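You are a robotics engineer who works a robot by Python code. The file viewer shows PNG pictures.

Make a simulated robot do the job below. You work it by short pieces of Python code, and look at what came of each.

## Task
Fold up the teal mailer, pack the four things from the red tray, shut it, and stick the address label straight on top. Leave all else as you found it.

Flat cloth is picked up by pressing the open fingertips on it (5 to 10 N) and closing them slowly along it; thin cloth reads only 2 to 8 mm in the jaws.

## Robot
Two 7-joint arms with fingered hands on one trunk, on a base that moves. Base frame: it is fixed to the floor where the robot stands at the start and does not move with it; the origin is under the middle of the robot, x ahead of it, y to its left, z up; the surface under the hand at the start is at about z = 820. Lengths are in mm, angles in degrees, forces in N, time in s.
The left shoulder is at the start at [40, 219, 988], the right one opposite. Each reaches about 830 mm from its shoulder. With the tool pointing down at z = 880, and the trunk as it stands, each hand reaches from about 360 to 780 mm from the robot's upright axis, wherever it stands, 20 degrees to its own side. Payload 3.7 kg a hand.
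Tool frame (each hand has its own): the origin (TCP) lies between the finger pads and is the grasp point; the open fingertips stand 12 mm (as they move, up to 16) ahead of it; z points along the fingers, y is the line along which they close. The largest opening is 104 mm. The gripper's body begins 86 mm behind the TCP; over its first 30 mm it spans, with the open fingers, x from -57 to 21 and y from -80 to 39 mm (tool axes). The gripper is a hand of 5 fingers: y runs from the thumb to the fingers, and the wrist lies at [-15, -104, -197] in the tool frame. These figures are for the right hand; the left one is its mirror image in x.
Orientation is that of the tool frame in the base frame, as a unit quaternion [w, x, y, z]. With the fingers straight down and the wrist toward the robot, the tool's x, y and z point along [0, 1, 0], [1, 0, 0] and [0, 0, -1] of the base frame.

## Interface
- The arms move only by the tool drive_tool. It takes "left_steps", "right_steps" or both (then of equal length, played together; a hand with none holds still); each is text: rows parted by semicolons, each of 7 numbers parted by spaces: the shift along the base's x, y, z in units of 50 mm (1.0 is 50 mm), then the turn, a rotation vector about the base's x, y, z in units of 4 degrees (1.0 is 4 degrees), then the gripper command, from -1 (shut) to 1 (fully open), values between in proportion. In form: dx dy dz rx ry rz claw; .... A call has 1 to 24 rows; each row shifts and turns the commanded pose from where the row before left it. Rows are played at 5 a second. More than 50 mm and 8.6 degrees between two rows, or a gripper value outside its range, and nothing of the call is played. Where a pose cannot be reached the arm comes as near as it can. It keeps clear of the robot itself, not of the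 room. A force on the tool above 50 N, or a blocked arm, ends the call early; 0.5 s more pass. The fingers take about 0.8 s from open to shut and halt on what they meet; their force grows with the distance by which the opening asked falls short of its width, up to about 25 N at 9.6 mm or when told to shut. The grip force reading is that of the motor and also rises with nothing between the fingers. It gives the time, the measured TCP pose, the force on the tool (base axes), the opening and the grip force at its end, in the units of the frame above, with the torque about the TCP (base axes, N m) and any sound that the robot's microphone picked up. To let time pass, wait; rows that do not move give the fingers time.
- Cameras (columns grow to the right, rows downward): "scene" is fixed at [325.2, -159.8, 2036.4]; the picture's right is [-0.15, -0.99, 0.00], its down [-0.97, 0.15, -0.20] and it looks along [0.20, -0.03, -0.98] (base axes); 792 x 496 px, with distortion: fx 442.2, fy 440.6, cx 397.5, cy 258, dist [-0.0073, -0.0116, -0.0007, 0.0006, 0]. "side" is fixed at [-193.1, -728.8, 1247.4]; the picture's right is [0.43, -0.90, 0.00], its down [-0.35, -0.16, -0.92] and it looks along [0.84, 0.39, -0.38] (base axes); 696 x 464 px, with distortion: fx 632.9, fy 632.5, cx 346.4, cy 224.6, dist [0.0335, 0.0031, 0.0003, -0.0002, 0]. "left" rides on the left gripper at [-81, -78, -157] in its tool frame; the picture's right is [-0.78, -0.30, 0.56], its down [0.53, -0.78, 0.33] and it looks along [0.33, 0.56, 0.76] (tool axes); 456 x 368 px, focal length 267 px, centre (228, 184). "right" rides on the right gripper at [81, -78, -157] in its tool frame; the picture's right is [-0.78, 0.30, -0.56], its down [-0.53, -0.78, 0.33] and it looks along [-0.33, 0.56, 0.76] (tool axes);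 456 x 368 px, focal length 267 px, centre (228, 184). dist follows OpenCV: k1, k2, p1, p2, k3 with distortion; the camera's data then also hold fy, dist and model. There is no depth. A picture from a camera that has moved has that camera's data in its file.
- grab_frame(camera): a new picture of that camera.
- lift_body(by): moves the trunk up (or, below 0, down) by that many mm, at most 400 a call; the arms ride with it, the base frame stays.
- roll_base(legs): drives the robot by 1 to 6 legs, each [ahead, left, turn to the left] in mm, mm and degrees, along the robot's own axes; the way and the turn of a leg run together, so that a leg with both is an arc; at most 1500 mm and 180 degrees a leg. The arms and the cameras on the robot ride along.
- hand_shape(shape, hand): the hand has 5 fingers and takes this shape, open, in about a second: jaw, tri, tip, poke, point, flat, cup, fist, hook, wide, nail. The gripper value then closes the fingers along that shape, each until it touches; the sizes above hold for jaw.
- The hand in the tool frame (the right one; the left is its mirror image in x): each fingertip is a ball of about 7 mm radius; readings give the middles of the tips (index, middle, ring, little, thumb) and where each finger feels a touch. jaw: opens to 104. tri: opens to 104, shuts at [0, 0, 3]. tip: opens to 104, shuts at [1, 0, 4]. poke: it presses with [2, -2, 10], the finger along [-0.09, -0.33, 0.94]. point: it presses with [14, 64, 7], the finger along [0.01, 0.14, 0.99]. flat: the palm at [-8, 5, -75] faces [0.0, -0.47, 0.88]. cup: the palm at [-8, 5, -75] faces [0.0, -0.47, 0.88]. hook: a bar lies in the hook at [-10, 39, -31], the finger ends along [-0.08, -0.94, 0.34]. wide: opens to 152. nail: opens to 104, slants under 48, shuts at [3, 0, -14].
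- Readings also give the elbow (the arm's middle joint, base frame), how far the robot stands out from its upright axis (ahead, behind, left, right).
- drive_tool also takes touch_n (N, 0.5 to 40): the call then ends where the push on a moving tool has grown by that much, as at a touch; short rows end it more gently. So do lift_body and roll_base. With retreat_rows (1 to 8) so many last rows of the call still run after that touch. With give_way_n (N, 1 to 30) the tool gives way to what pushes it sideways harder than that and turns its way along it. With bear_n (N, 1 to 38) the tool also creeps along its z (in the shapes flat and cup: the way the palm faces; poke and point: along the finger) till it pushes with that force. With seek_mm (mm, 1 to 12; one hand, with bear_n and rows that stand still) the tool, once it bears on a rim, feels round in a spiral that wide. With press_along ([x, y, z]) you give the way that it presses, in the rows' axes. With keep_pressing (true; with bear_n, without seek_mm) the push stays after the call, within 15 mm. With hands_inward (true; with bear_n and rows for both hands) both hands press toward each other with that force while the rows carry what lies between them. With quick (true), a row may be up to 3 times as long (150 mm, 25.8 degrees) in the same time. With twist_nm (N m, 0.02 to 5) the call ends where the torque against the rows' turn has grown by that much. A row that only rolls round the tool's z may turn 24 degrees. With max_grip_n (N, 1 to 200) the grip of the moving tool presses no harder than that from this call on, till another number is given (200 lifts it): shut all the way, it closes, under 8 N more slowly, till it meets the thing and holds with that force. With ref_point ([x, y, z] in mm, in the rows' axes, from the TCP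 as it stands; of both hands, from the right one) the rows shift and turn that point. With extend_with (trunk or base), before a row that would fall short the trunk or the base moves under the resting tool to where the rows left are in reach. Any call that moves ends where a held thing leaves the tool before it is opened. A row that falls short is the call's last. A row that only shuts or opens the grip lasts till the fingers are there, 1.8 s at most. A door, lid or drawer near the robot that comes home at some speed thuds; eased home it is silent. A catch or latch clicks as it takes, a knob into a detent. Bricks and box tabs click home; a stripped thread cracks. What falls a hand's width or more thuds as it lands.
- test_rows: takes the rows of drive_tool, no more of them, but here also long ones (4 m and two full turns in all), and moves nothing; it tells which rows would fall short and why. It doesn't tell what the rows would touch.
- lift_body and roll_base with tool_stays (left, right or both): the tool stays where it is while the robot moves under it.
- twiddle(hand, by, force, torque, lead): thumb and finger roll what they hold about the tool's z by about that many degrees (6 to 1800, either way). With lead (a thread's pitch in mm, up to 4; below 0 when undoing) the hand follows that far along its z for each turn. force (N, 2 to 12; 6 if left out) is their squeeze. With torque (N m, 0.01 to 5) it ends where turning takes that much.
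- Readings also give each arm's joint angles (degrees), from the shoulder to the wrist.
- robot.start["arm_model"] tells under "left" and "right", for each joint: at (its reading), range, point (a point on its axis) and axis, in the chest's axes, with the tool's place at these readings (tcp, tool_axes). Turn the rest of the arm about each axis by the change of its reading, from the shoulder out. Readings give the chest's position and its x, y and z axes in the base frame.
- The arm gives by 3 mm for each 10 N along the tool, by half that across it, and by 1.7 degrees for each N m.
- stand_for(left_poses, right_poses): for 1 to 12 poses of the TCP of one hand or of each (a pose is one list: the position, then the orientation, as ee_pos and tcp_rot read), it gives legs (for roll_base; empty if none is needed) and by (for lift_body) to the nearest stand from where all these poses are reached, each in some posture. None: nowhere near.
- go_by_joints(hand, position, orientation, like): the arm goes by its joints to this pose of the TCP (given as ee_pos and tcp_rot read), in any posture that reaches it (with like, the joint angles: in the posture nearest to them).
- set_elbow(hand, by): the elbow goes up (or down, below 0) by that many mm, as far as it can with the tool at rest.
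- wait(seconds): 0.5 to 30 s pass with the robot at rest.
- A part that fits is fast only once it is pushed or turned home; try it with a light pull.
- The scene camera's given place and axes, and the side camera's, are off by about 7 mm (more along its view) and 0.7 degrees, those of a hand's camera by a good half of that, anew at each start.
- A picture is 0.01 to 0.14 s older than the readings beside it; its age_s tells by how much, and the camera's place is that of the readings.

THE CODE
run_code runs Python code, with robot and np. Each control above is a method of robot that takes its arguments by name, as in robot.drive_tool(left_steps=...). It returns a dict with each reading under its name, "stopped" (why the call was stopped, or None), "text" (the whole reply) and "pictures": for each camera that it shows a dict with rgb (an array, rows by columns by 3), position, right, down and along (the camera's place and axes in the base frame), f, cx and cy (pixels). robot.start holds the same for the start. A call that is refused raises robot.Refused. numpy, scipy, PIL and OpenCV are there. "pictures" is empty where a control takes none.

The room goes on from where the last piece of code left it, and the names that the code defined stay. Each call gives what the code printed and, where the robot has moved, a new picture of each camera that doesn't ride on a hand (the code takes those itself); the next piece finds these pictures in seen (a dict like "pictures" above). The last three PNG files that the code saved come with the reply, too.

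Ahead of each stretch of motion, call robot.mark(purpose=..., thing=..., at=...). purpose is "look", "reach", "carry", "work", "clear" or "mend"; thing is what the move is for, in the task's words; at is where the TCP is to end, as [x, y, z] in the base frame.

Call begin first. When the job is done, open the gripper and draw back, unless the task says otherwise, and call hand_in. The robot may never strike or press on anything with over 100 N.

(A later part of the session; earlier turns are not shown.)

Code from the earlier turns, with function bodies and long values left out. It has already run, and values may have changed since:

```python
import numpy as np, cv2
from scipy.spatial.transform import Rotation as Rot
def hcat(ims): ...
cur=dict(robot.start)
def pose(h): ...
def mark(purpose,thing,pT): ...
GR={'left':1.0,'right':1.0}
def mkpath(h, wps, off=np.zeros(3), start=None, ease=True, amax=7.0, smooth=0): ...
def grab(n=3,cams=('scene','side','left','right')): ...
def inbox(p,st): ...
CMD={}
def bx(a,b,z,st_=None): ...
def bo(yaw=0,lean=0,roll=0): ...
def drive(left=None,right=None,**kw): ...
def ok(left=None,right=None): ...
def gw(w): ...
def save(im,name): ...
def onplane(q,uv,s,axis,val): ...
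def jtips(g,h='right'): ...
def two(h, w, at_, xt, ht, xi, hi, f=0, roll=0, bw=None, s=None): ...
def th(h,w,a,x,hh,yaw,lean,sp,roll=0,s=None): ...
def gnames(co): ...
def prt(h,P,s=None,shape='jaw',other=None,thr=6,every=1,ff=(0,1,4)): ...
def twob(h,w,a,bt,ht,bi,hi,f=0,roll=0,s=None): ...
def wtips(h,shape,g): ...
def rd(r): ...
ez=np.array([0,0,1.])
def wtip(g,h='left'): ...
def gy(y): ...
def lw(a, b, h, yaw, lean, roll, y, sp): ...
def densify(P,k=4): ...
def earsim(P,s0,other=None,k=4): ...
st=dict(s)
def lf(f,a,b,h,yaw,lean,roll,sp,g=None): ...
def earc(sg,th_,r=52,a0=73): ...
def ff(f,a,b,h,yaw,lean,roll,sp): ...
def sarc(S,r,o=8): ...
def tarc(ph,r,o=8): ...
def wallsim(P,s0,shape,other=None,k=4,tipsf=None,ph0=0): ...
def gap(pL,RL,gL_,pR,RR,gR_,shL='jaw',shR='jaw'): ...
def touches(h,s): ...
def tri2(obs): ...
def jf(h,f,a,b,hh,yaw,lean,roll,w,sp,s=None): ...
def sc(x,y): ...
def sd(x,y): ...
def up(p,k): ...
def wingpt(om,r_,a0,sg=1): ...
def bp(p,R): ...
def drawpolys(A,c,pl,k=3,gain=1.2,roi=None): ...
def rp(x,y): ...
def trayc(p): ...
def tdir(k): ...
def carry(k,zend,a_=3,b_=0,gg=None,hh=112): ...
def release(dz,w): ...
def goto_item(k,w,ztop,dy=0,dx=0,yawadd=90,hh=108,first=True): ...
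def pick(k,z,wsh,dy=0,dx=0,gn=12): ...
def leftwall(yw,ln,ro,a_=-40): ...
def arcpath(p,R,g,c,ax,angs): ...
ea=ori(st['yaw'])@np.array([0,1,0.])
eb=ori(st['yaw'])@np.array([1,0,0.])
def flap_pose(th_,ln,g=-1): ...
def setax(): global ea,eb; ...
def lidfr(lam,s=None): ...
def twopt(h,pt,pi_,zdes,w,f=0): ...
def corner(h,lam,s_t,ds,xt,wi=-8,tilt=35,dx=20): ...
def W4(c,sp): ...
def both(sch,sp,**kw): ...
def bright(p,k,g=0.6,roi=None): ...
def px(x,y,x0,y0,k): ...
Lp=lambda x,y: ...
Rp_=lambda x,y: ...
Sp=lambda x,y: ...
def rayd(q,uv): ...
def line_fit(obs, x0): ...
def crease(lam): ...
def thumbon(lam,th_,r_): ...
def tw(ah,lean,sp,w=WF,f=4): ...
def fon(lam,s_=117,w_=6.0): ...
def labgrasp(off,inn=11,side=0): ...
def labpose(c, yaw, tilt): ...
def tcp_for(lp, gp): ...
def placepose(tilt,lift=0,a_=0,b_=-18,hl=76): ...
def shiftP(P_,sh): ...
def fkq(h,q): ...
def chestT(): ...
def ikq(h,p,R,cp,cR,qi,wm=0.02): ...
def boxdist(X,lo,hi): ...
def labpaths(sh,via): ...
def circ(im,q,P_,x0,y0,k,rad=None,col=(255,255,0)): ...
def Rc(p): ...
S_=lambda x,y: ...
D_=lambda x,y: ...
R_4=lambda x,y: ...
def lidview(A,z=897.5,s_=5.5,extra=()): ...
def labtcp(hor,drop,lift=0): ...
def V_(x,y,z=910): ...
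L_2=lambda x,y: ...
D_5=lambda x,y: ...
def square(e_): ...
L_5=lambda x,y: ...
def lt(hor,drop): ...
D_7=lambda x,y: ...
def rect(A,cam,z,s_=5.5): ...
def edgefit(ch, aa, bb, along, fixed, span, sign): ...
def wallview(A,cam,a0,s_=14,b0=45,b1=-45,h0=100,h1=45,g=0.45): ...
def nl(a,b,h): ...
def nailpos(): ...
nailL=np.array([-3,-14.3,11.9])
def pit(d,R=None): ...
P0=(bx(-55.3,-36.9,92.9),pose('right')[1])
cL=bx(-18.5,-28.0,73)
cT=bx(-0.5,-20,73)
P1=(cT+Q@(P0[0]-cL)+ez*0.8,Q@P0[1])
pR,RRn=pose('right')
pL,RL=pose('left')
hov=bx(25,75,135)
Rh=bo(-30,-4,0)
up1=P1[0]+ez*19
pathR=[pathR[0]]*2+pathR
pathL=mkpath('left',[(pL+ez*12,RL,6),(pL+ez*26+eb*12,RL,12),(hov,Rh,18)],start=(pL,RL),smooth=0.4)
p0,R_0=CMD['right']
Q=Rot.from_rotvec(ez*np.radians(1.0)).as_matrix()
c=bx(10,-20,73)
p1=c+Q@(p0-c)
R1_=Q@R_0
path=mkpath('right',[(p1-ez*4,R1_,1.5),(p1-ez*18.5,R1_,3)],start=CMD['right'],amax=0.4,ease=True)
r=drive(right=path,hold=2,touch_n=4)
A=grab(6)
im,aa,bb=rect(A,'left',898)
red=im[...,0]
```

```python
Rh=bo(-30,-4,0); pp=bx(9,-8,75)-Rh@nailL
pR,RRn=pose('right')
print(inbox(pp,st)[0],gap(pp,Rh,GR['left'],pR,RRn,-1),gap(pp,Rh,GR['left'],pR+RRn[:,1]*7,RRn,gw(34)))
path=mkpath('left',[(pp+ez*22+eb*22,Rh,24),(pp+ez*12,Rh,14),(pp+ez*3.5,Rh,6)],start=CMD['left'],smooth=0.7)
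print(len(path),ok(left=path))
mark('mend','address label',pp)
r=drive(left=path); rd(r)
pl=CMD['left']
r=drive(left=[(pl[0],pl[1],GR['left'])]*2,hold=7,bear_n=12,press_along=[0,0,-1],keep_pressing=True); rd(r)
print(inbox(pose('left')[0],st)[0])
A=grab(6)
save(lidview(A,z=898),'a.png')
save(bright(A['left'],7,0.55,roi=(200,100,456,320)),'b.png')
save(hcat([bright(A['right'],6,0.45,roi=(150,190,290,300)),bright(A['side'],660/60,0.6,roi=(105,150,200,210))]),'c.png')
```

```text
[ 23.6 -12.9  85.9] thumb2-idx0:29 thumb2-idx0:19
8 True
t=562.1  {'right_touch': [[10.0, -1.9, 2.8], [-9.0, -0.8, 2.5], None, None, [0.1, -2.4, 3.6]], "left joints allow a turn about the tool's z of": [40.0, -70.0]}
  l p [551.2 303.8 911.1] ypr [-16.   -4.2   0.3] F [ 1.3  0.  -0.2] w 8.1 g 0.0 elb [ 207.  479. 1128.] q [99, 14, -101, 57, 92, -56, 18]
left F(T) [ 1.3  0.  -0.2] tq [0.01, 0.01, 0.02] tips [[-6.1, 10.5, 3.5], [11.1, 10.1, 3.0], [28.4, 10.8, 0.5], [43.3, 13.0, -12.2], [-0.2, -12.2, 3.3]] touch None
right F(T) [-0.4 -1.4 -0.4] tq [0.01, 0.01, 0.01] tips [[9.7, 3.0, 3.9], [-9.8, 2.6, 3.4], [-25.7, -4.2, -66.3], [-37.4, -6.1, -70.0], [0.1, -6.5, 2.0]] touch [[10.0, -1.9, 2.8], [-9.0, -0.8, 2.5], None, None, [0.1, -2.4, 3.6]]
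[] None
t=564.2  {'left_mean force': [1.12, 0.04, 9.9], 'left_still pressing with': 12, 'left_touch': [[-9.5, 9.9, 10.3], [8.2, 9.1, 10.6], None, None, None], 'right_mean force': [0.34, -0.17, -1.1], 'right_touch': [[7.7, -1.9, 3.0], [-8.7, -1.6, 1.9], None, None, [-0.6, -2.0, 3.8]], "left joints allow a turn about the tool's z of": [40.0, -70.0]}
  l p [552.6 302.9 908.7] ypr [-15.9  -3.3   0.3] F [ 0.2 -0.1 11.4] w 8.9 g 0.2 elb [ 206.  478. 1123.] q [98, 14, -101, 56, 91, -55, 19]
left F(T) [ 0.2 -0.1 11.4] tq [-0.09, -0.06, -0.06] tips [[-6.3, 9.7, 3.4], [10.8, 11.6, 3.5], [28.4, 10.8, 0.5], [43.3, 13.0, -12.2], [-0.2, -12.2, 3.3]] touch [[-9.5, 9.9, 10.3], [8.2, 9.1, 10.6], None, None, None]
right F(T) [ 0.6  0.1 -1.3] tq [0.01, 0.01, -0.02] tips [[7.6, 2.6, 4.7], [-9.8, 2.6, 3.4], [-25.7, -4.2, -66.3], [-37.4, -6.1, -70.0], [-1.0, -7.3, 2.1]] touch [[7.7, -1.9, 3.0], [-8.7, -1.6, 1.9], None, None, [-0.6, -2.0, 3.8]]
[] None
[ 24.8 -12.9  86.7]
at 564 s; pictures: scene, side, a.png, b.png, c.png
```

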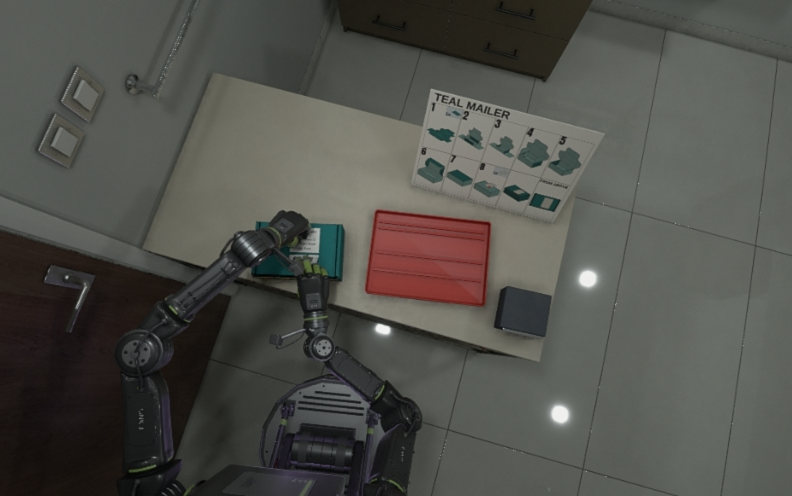

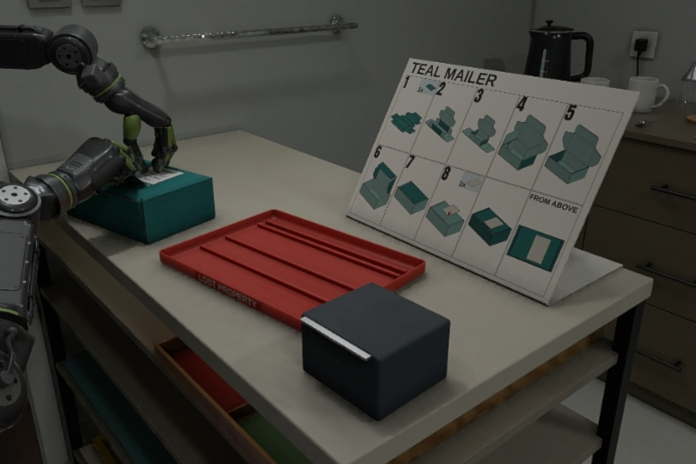

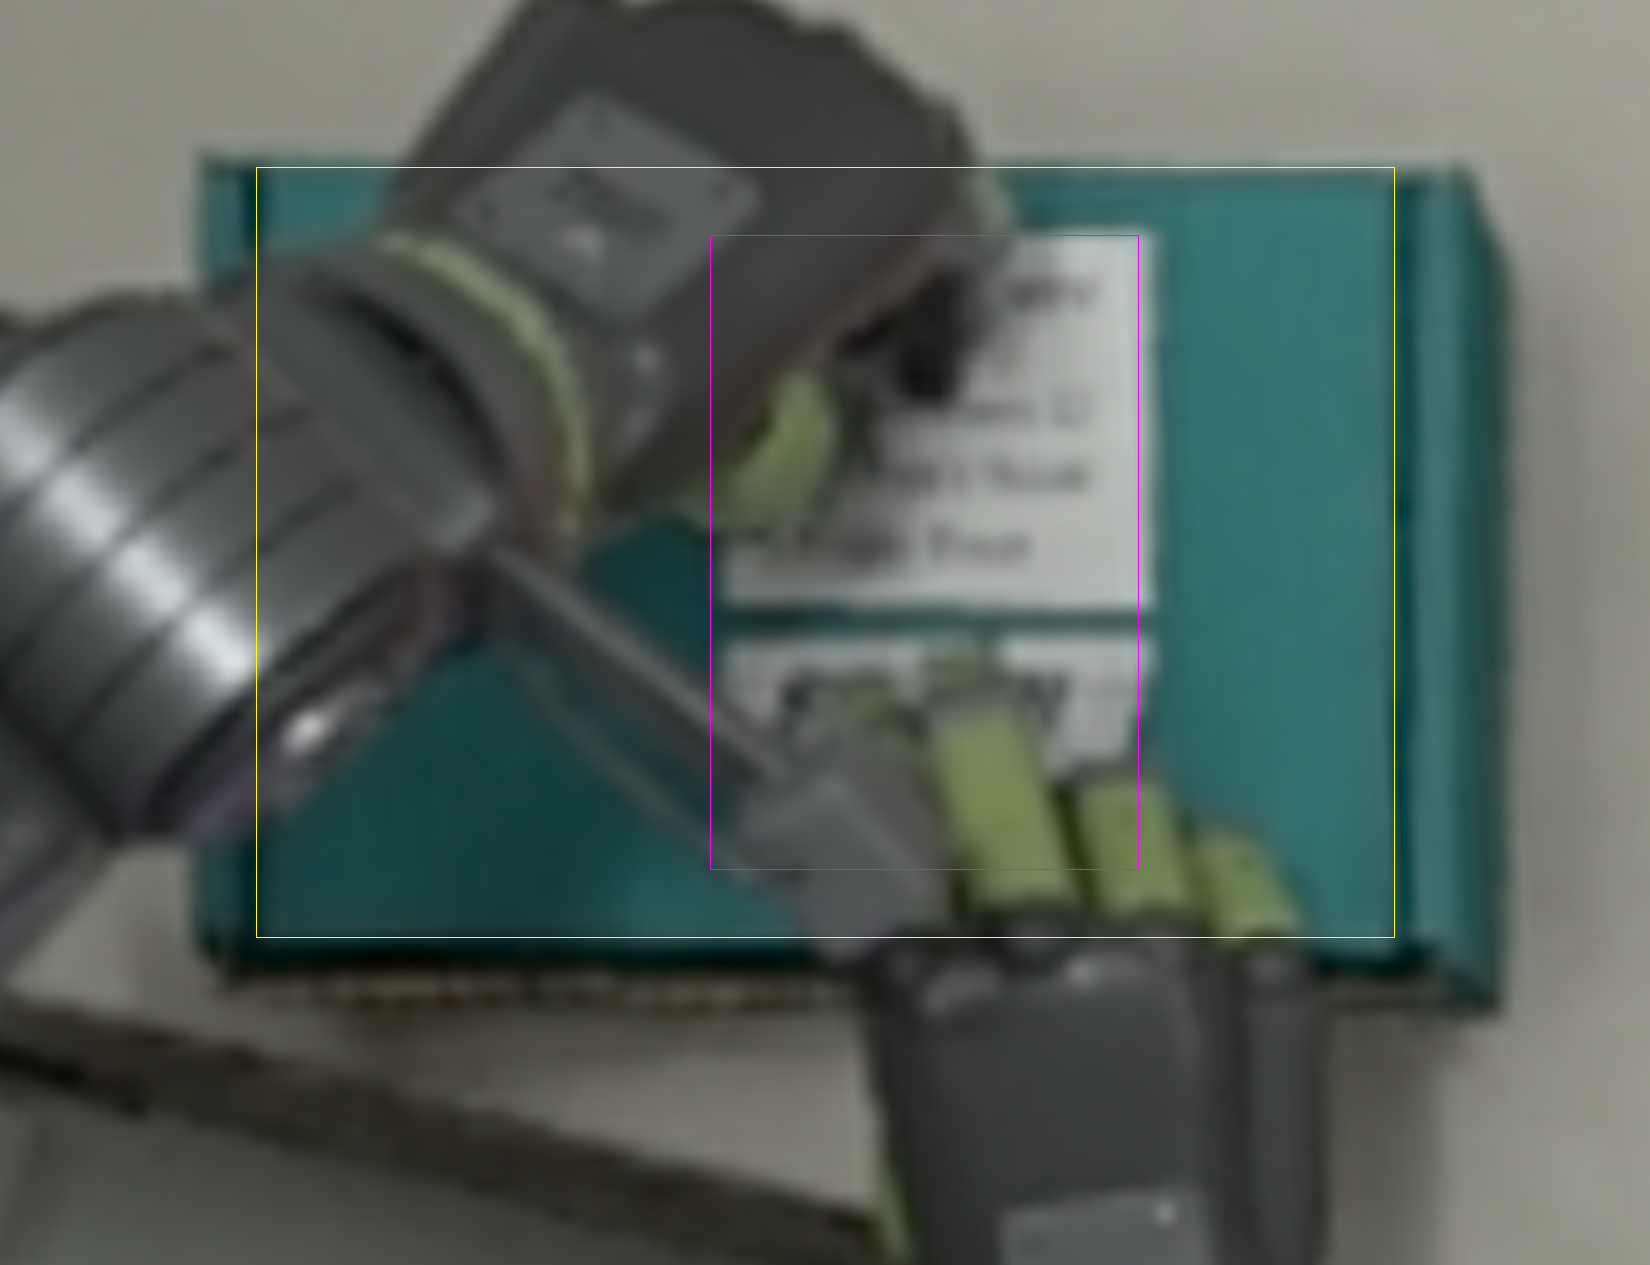

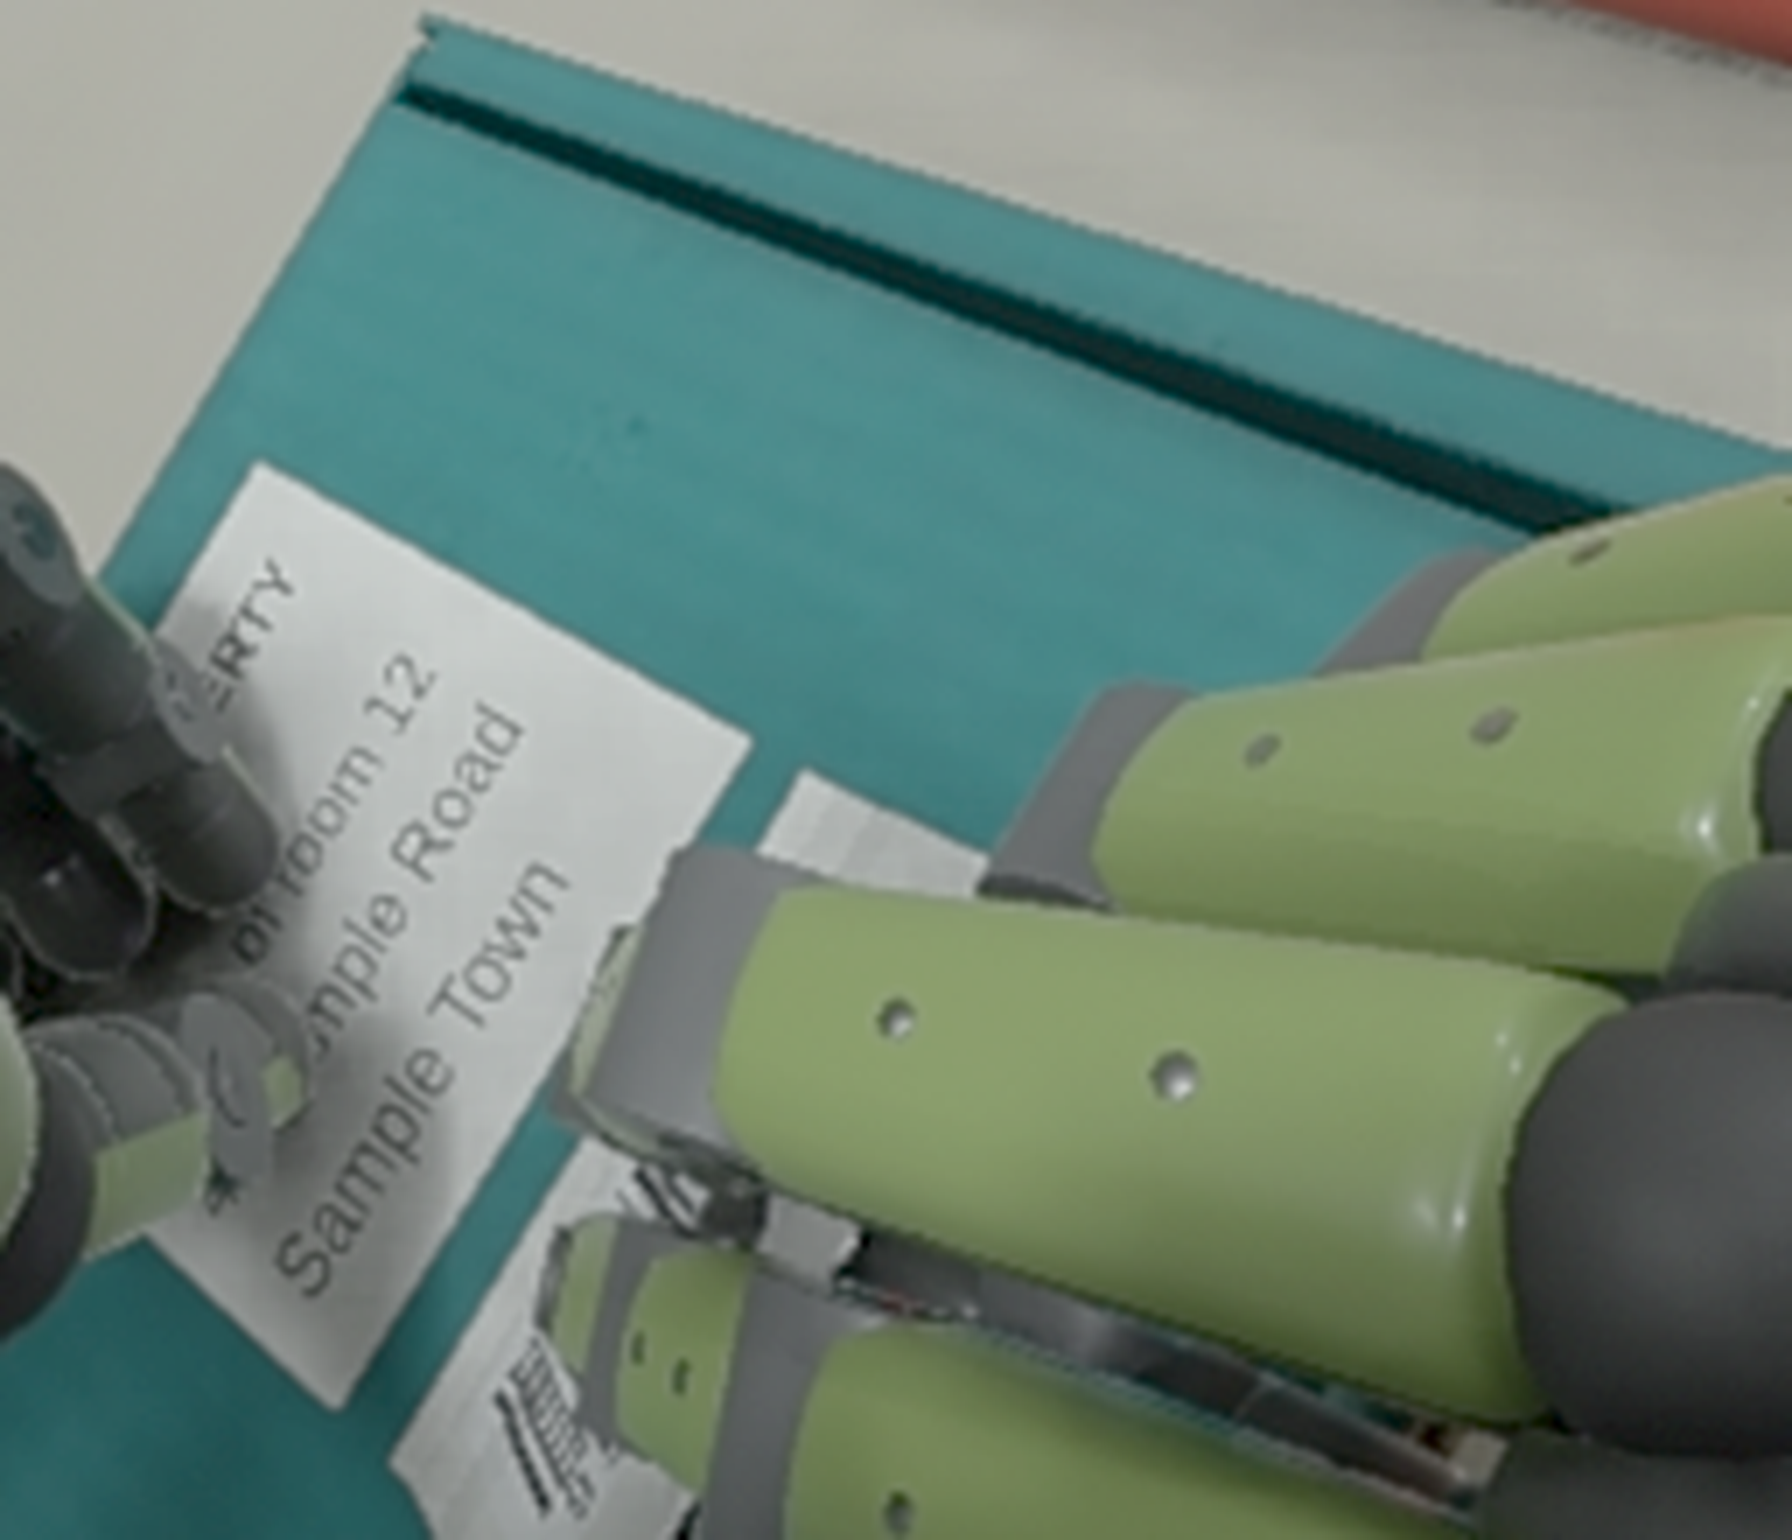

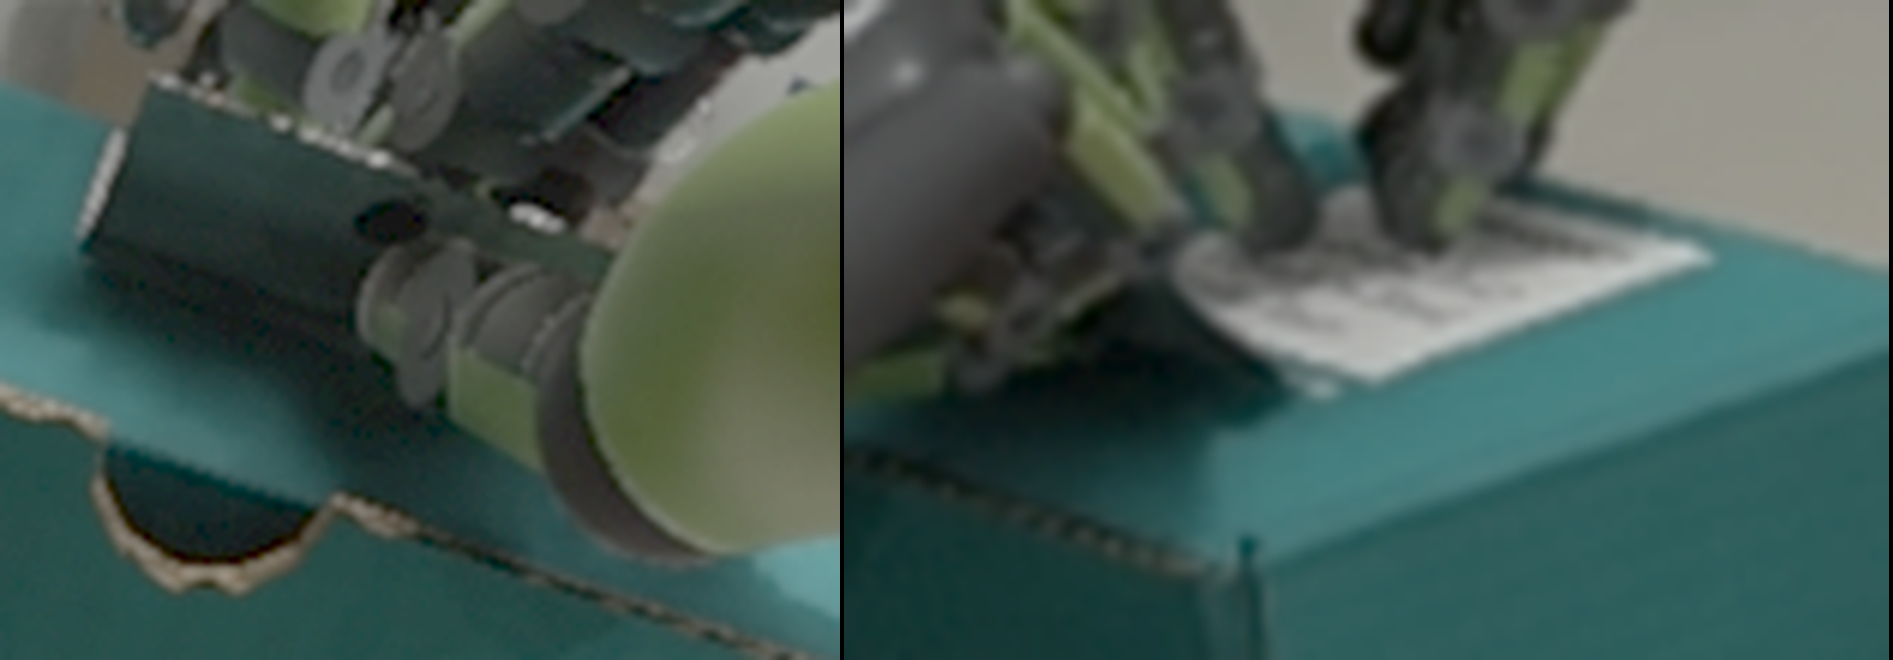

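```python
p0,R_0=CMD['right']; t0=cur['time']
mark('clear','address label',p0)
r=drive(right=[(p0,R_0,GR['right']),(p0,R_0,gw(25))],hold=2); rd(r); print('dt',cur['time']-t0,r.get('right_mean force'))
A=grab(4)
save(hcat([bright(A['right'],6,0.45,roi=(150,190,290,300)),bright(A['side'],660/60,0.6,roi=(105,150,200,210))]),'c.png')
```

```text
t=565.9  {'left_mean force': [0.43, 0.68, 12.34], 'left_still pressing with': 12, 'left_touch': [[-8.9, 11.1, 11.0], [8.1, 8.2, 11.4], None, None, None], 'right_mean force': [0.01, -0.68, 0.46], 'right_touch': [None, None, None, None, [-1.4, -17.5, 6.2]], "right joints allow a turn about the tool's z of": [30.0, -240.0]}
  r p [495.6 275.6 916.9] ypr [ 5.5 56.8 22.1] F [-1.1 -2.2  0.8] w 12.1 g 0.2 elb [172. -79. 826.] q [33, 10, -48, 101, 140, 44, -106]
left F(T) [-0.5  0.6 13.3] tq [-0.16, -0.01, 0.03] tips [[-6.1, 9.9, 4.0], [10.8, 10.9, 4.3], [28.4, 10.8, 0.5], [43.3, 13.0, -12.2], [-0.2, -12.2, 3.3]] touch [[-8.9, 11.1, 11.0], [8.1, 8.2, 11.4], None, None, None]
right F(T) [-1.1 -2.2  0.8] tq [0.02, 0.02, 0.0] tips [[7.9, 11.3, 4.4], [-7.9, 12.3, 4.0], [-25.7, -7.4, -56.3], [-36.4, -7.5, -61.4], [-0.1, -16.2, 3.0]] touch [None, None, None, None, [-1.4, -17.5, 6.2]]
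[] None
dt 1.6999999999999318 [0.01, -0.68, 0.46]
at 566 s; pictures: scene, side, c.png
```

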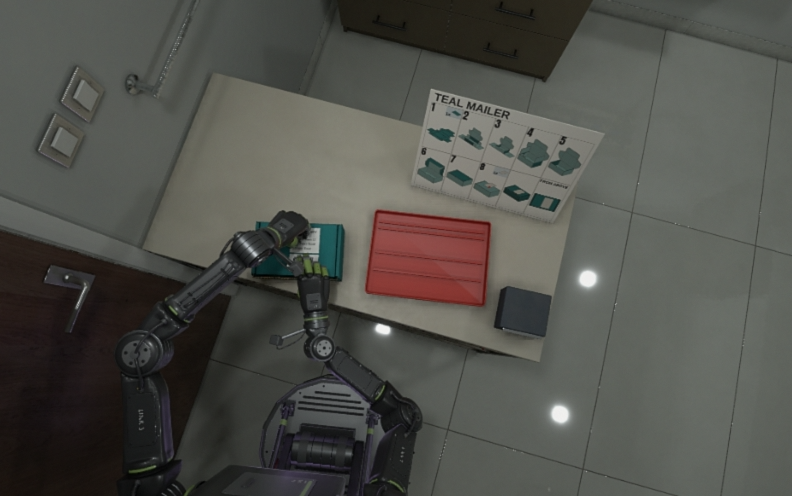

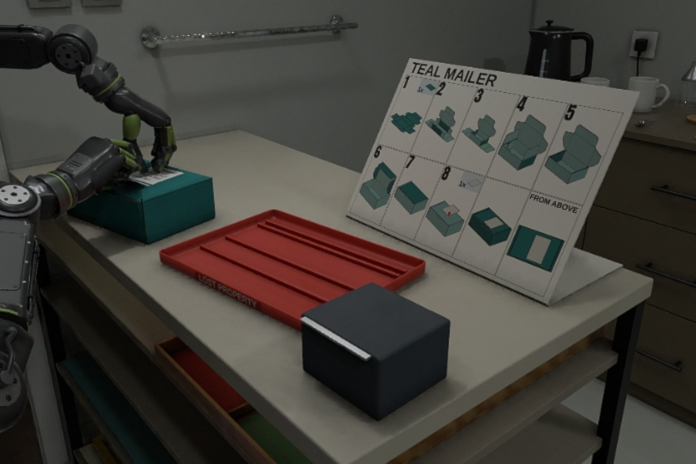

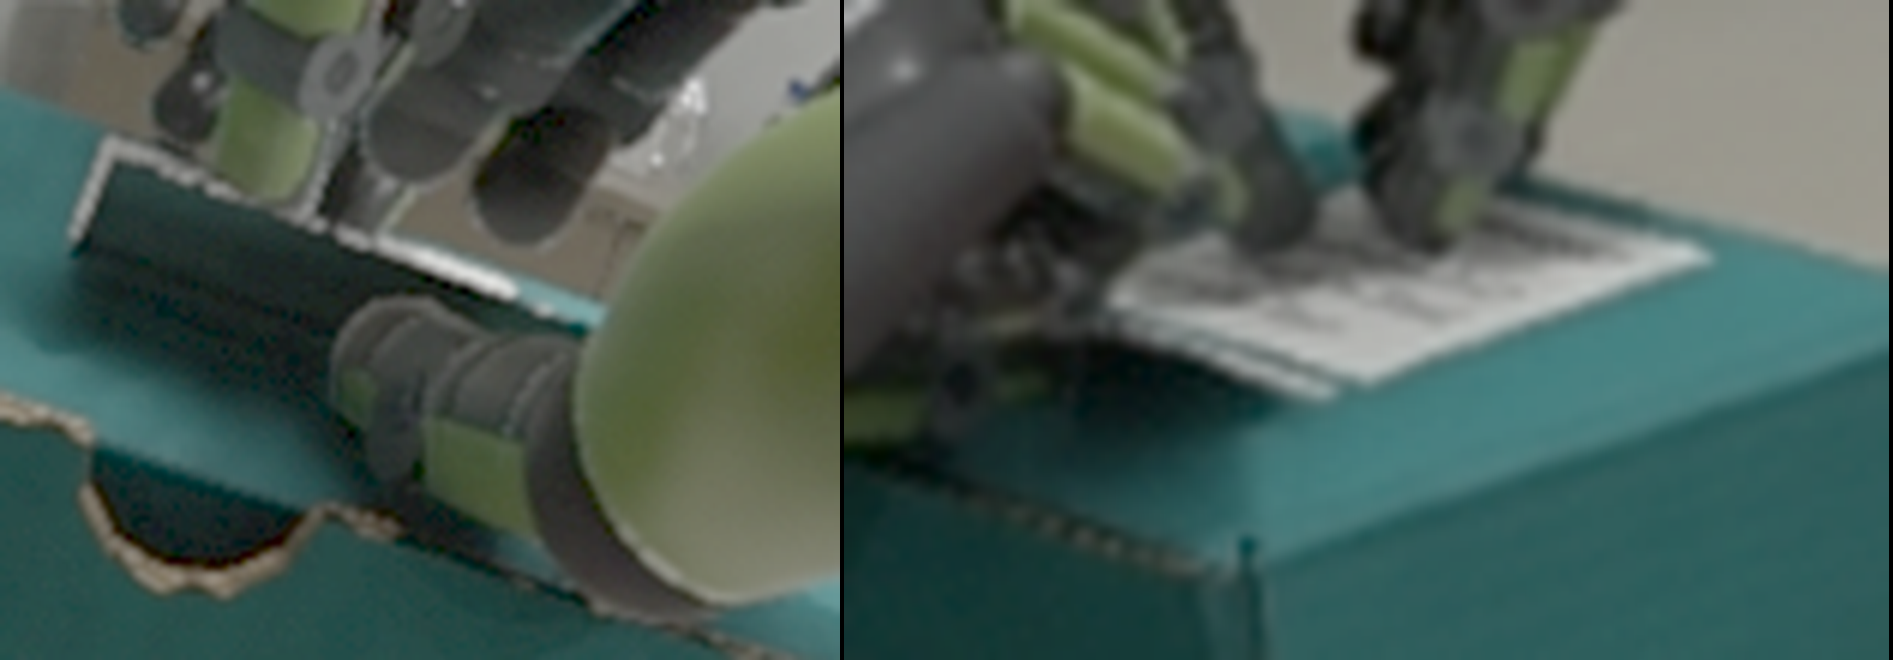

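```python
p0,R_0=CMD['right']
path=mkpath('right',[(p0+ez*2.5-ea*2,R_0,1.6),(p0+ez*4.5-ea*10,R_0,2.0),(p0+ez*8-ea*20,R_0,3),(p0+ez*14-ea*30,R_0,4)],start=CMD['right'],ease=False)
print(len(path),ok(right=path))
mark('clear','address label',path[-1][0])
r=drive(right=path,hold=2,touch_n=7); rd(r); print(inbox(pose('right')[0],st)[0],r.get('right_mean force'))
A=grab(4)
im,aa,bb=rect(A,'scene',898); red=im[...,0]
print('lid far',edgefit(red,aa,bb,'b',70.8,(-95,-45),1),'label far',edgefit(red,aa,bb,'b',57,(-56,-42),-1),'right',edgefit(red,aa,bb,'a',-59,(-10,52),1))
save(lidview(A,z=898),'a.png')
save(bright(A['left'],6,0.55,roi=(200,100,456,368)),'b.png')
save(hcat([bright(A['right'],6,0.45,roi=(150,190,290,300)),bright(A['side'],660/60,0.6,roi=(105,150,200,210))]),'c.png')
```

```text
14 True
t=569.7  {'left_mean force': [-0.87, 0.81, 12.56], 'left_still pressing with': 12, 'left_touch': [[-8.2, 11.1, 12.5], [10.7, 7.3, 12.0], None, None, None], 'right_mean force': [0.0, -0.18, -0.23], "right joints allow a turn about the tool's z of": [30.0, -220.0]}
  r p [465.6 268.2 930.7] ypr [ 5.5 56.8 22.1] F [-0.   1.2  0.7] w 9.0 g 0.0 elb [166. -87. 819.] q [31, 12, -50, 108, 142, 50, -109]
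left F(T) [-0.2  0.2 12.5] tq [-0.11, -0.03, -0.02] tips [[-6.3, 11.0, 3.8], [10.7, 10.2, 3.3], [28.4, 10.8, 0.5], [43.3, 13.0, -12.2], [-0.2, -12.2, 3.3]] touch [[-8.2, 11.1, 12.5], [10.7, 7.3, 12.0], None, None, None]
right F(T) [-0.   1.2  0.7] tq [-0.03, 0.0, 0.03] tips [[7.9, 11.3, 4.4], [-7.9, 12.3, 4.0], [-25.3, -5.9, -54.8], [-36.5, -8.4, -61.2], [1.3, -13.0, 2.6]] touch None
[] None
[-67.9 -25.5 108.7] [0.0, -0.18, -0.23]
lid far (69.6, -0.24, 0.29) label far (57.7, 0.93, 0.04) right (-58.9, 0.08, 0.23)
at 570 s; pictures: scene, side, a.png, b.png, c.png
```

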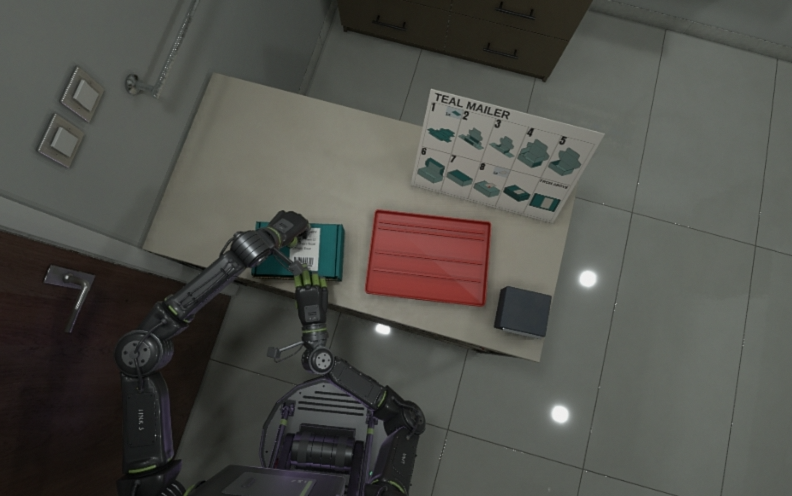

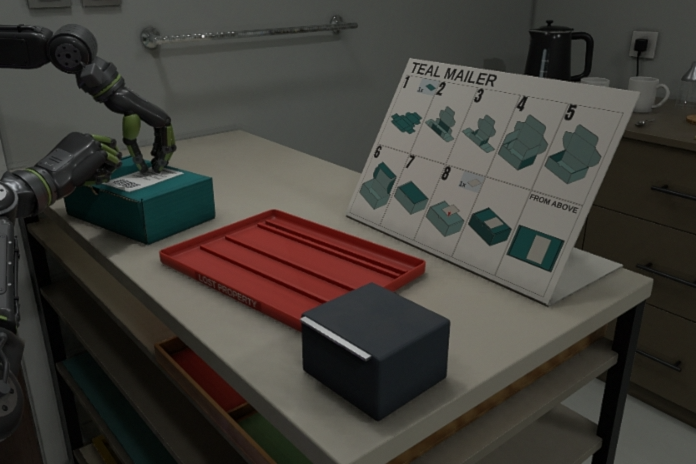

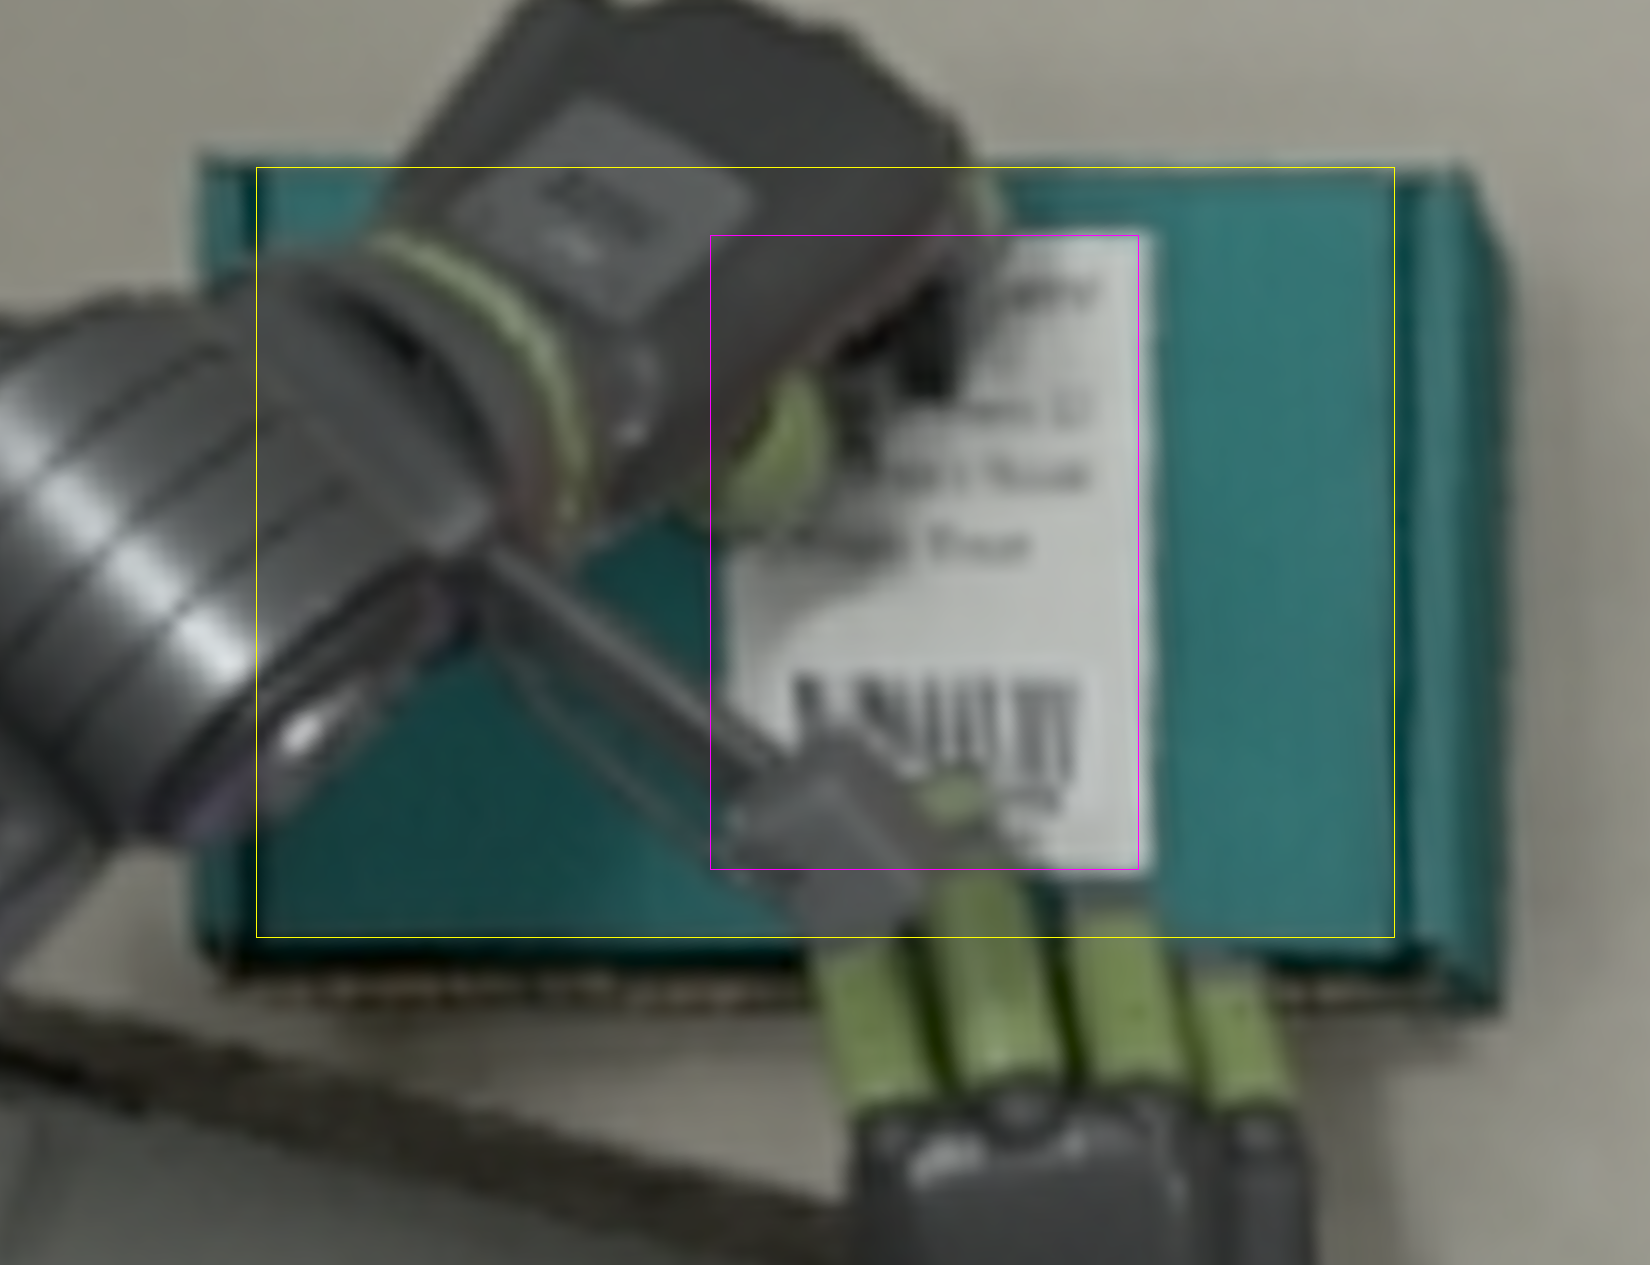

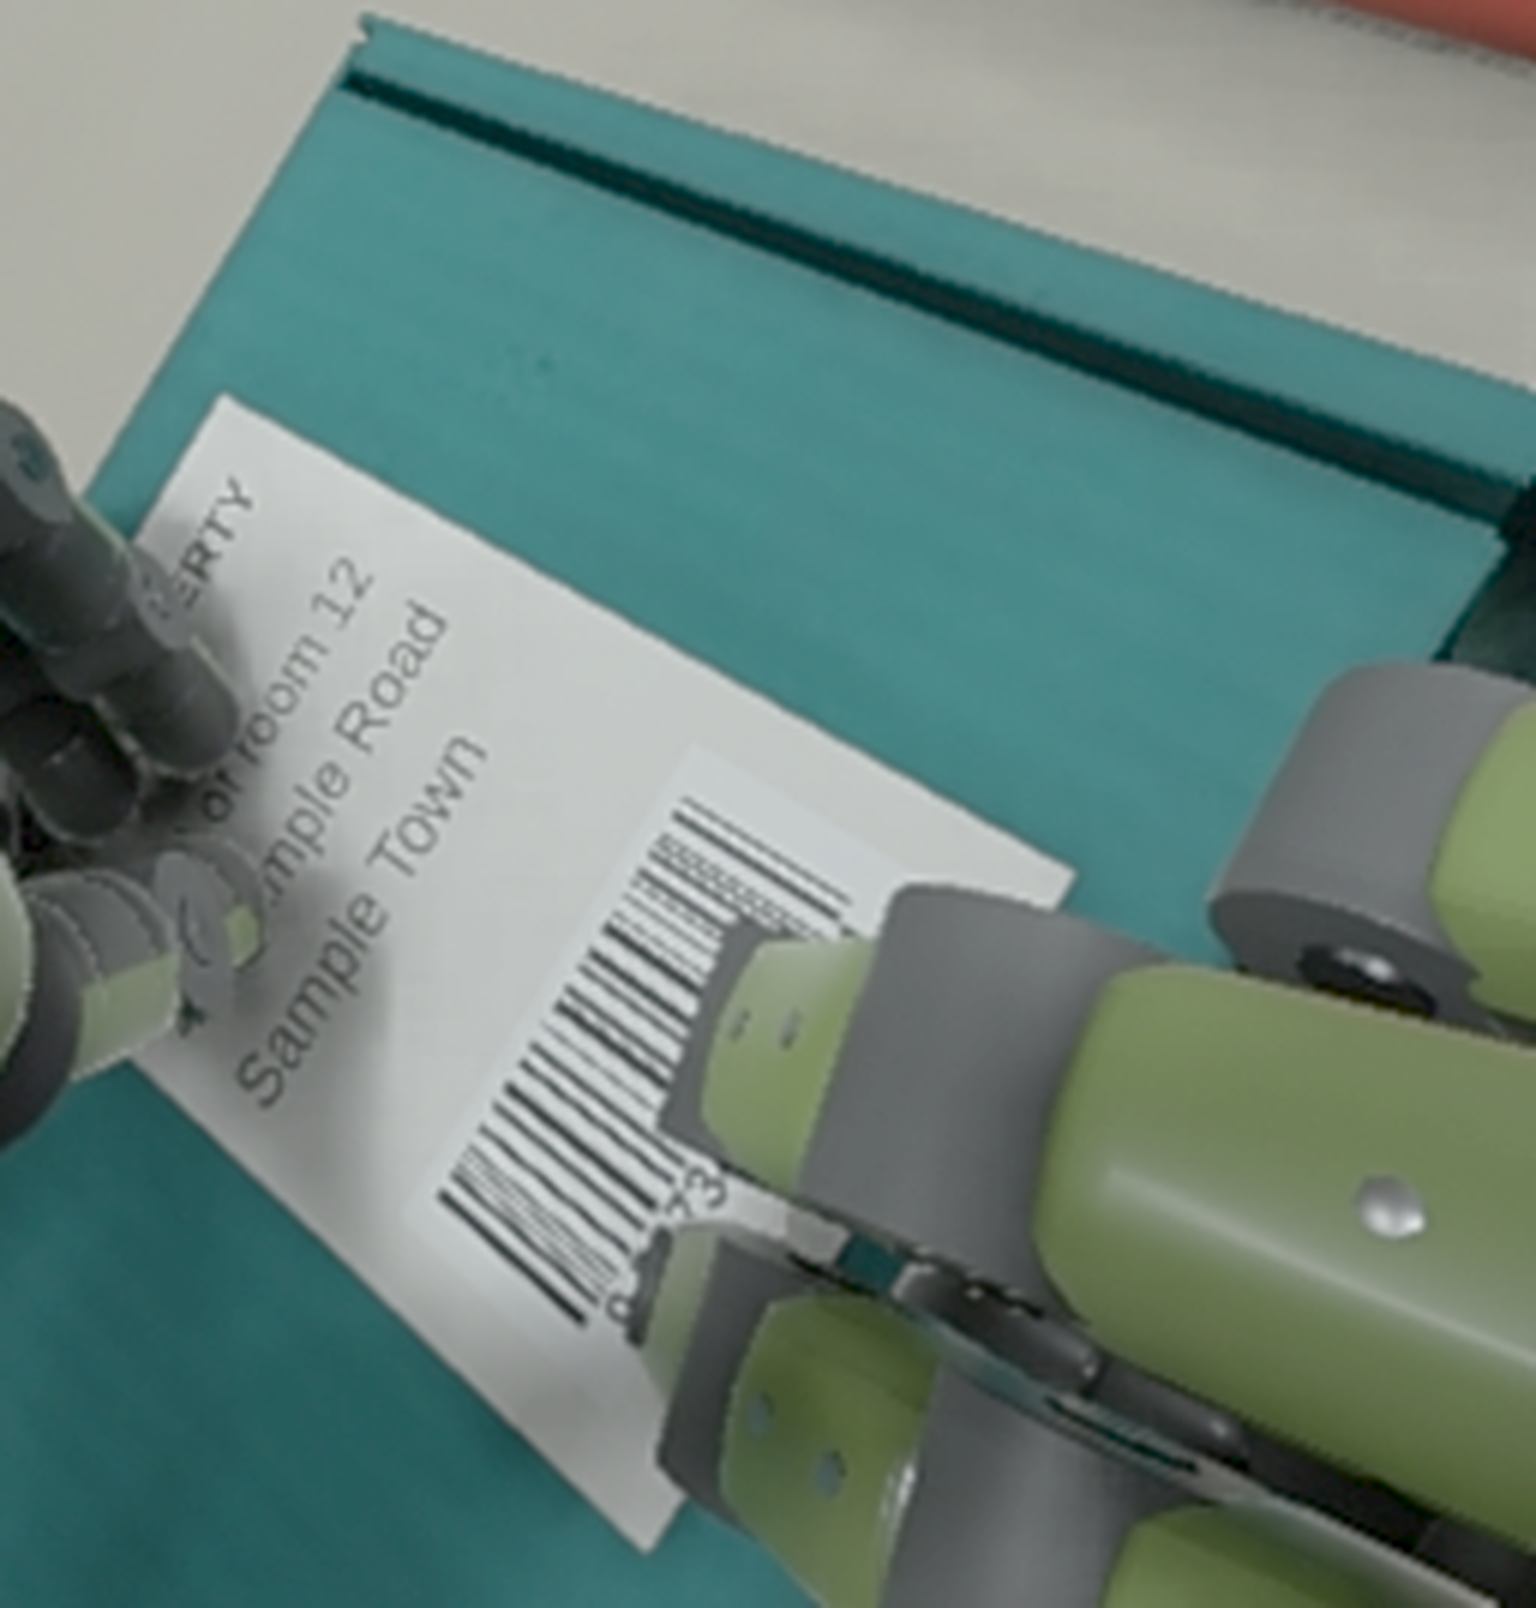

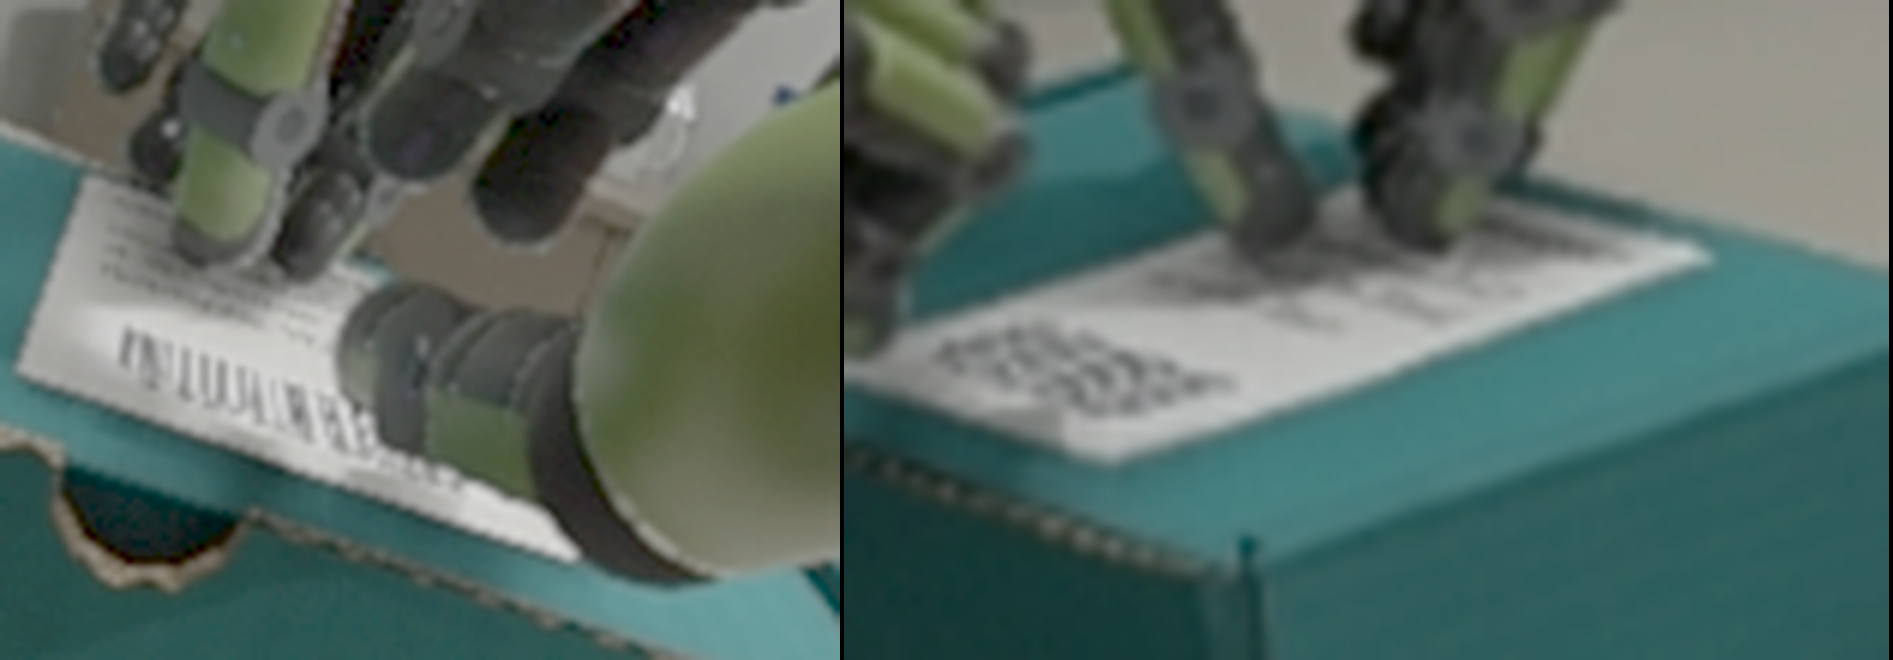

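```python
pR,RRn=CMD['right']
Rend=Rot.from_rotvec(ez*np.radians(-8)).as_matrix()@RRn
pendR=np.array([335,150,985.])
pathR=mkpath('right',[(pR-ea*40+ez*12,RRn,18,gw(45)),(pendR,Rend,30,gw(100))],start=CMD['right'],smooth=0.8)
print(len(pathR),ok(right=pathR))
pL,RL=pose('left')
w_=44; Rd=bo(-52,0,0)
print(jtips(gw(w_),'left').round(1))
for a_ in (-2,-38):
    p=bx(a_,-20,86.5); T5=p+jtips(gw(w_),'left')@Rd.T
    print(a_,[inbox(t,st)[0].round(0).tolist() for t in T5[[0,1,2,4]]],ok(left=mkpath('left',[(pL+ez*16,RL,8),(p+ez*12,Rd,15,gw(w_)),(p,Rd,8)],start=(pL,RL))),gap(p,Rd,gw(w_),pendR,Rend,gw(100)))
```

```text
TEST right hand would fall short: row 9 (row 9: joint 4 at its end (1 is at the shoulder); short by 14.0 mm and 1.0 degrees; the last pose is in reach with the trunk moved by 50.0 mm; with extend_with the robot looks for a place from which the rows are in reach)
right fingertips at the last pose, as now bent (base frame): [[378.0, 2.0, 994.0], [376.0, -13.0, 991.0], [313.0, -24.0, 1002.0], [306.0, -34.0, 1001.0], [364.0, 2.0, 972.0]]
10 False
[[ -6.   21.5   3.7]
 [ 11.   21.5   4. ]
 [ 27.3  22.5   0. ]
 [ 42.3  23.1 -14. ]
 [ -0.  -22.5   2.7]]
-2 [[7.0, -41.0, 83.0], [20.0, -30.0, 82.0], [33.0, -21.0, 86.0], [-16.0, -2.0, 84.0]] True cam-idx0:105
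-38 [[-29.0, -41.0, 83.0], [-16.0, -30.0, 82.0], [-3.0, -21.0, 86.0], [-52.0, -2.0, 84.0]] True cam-idx0:89
at 570 s; pictures: scene, side
```

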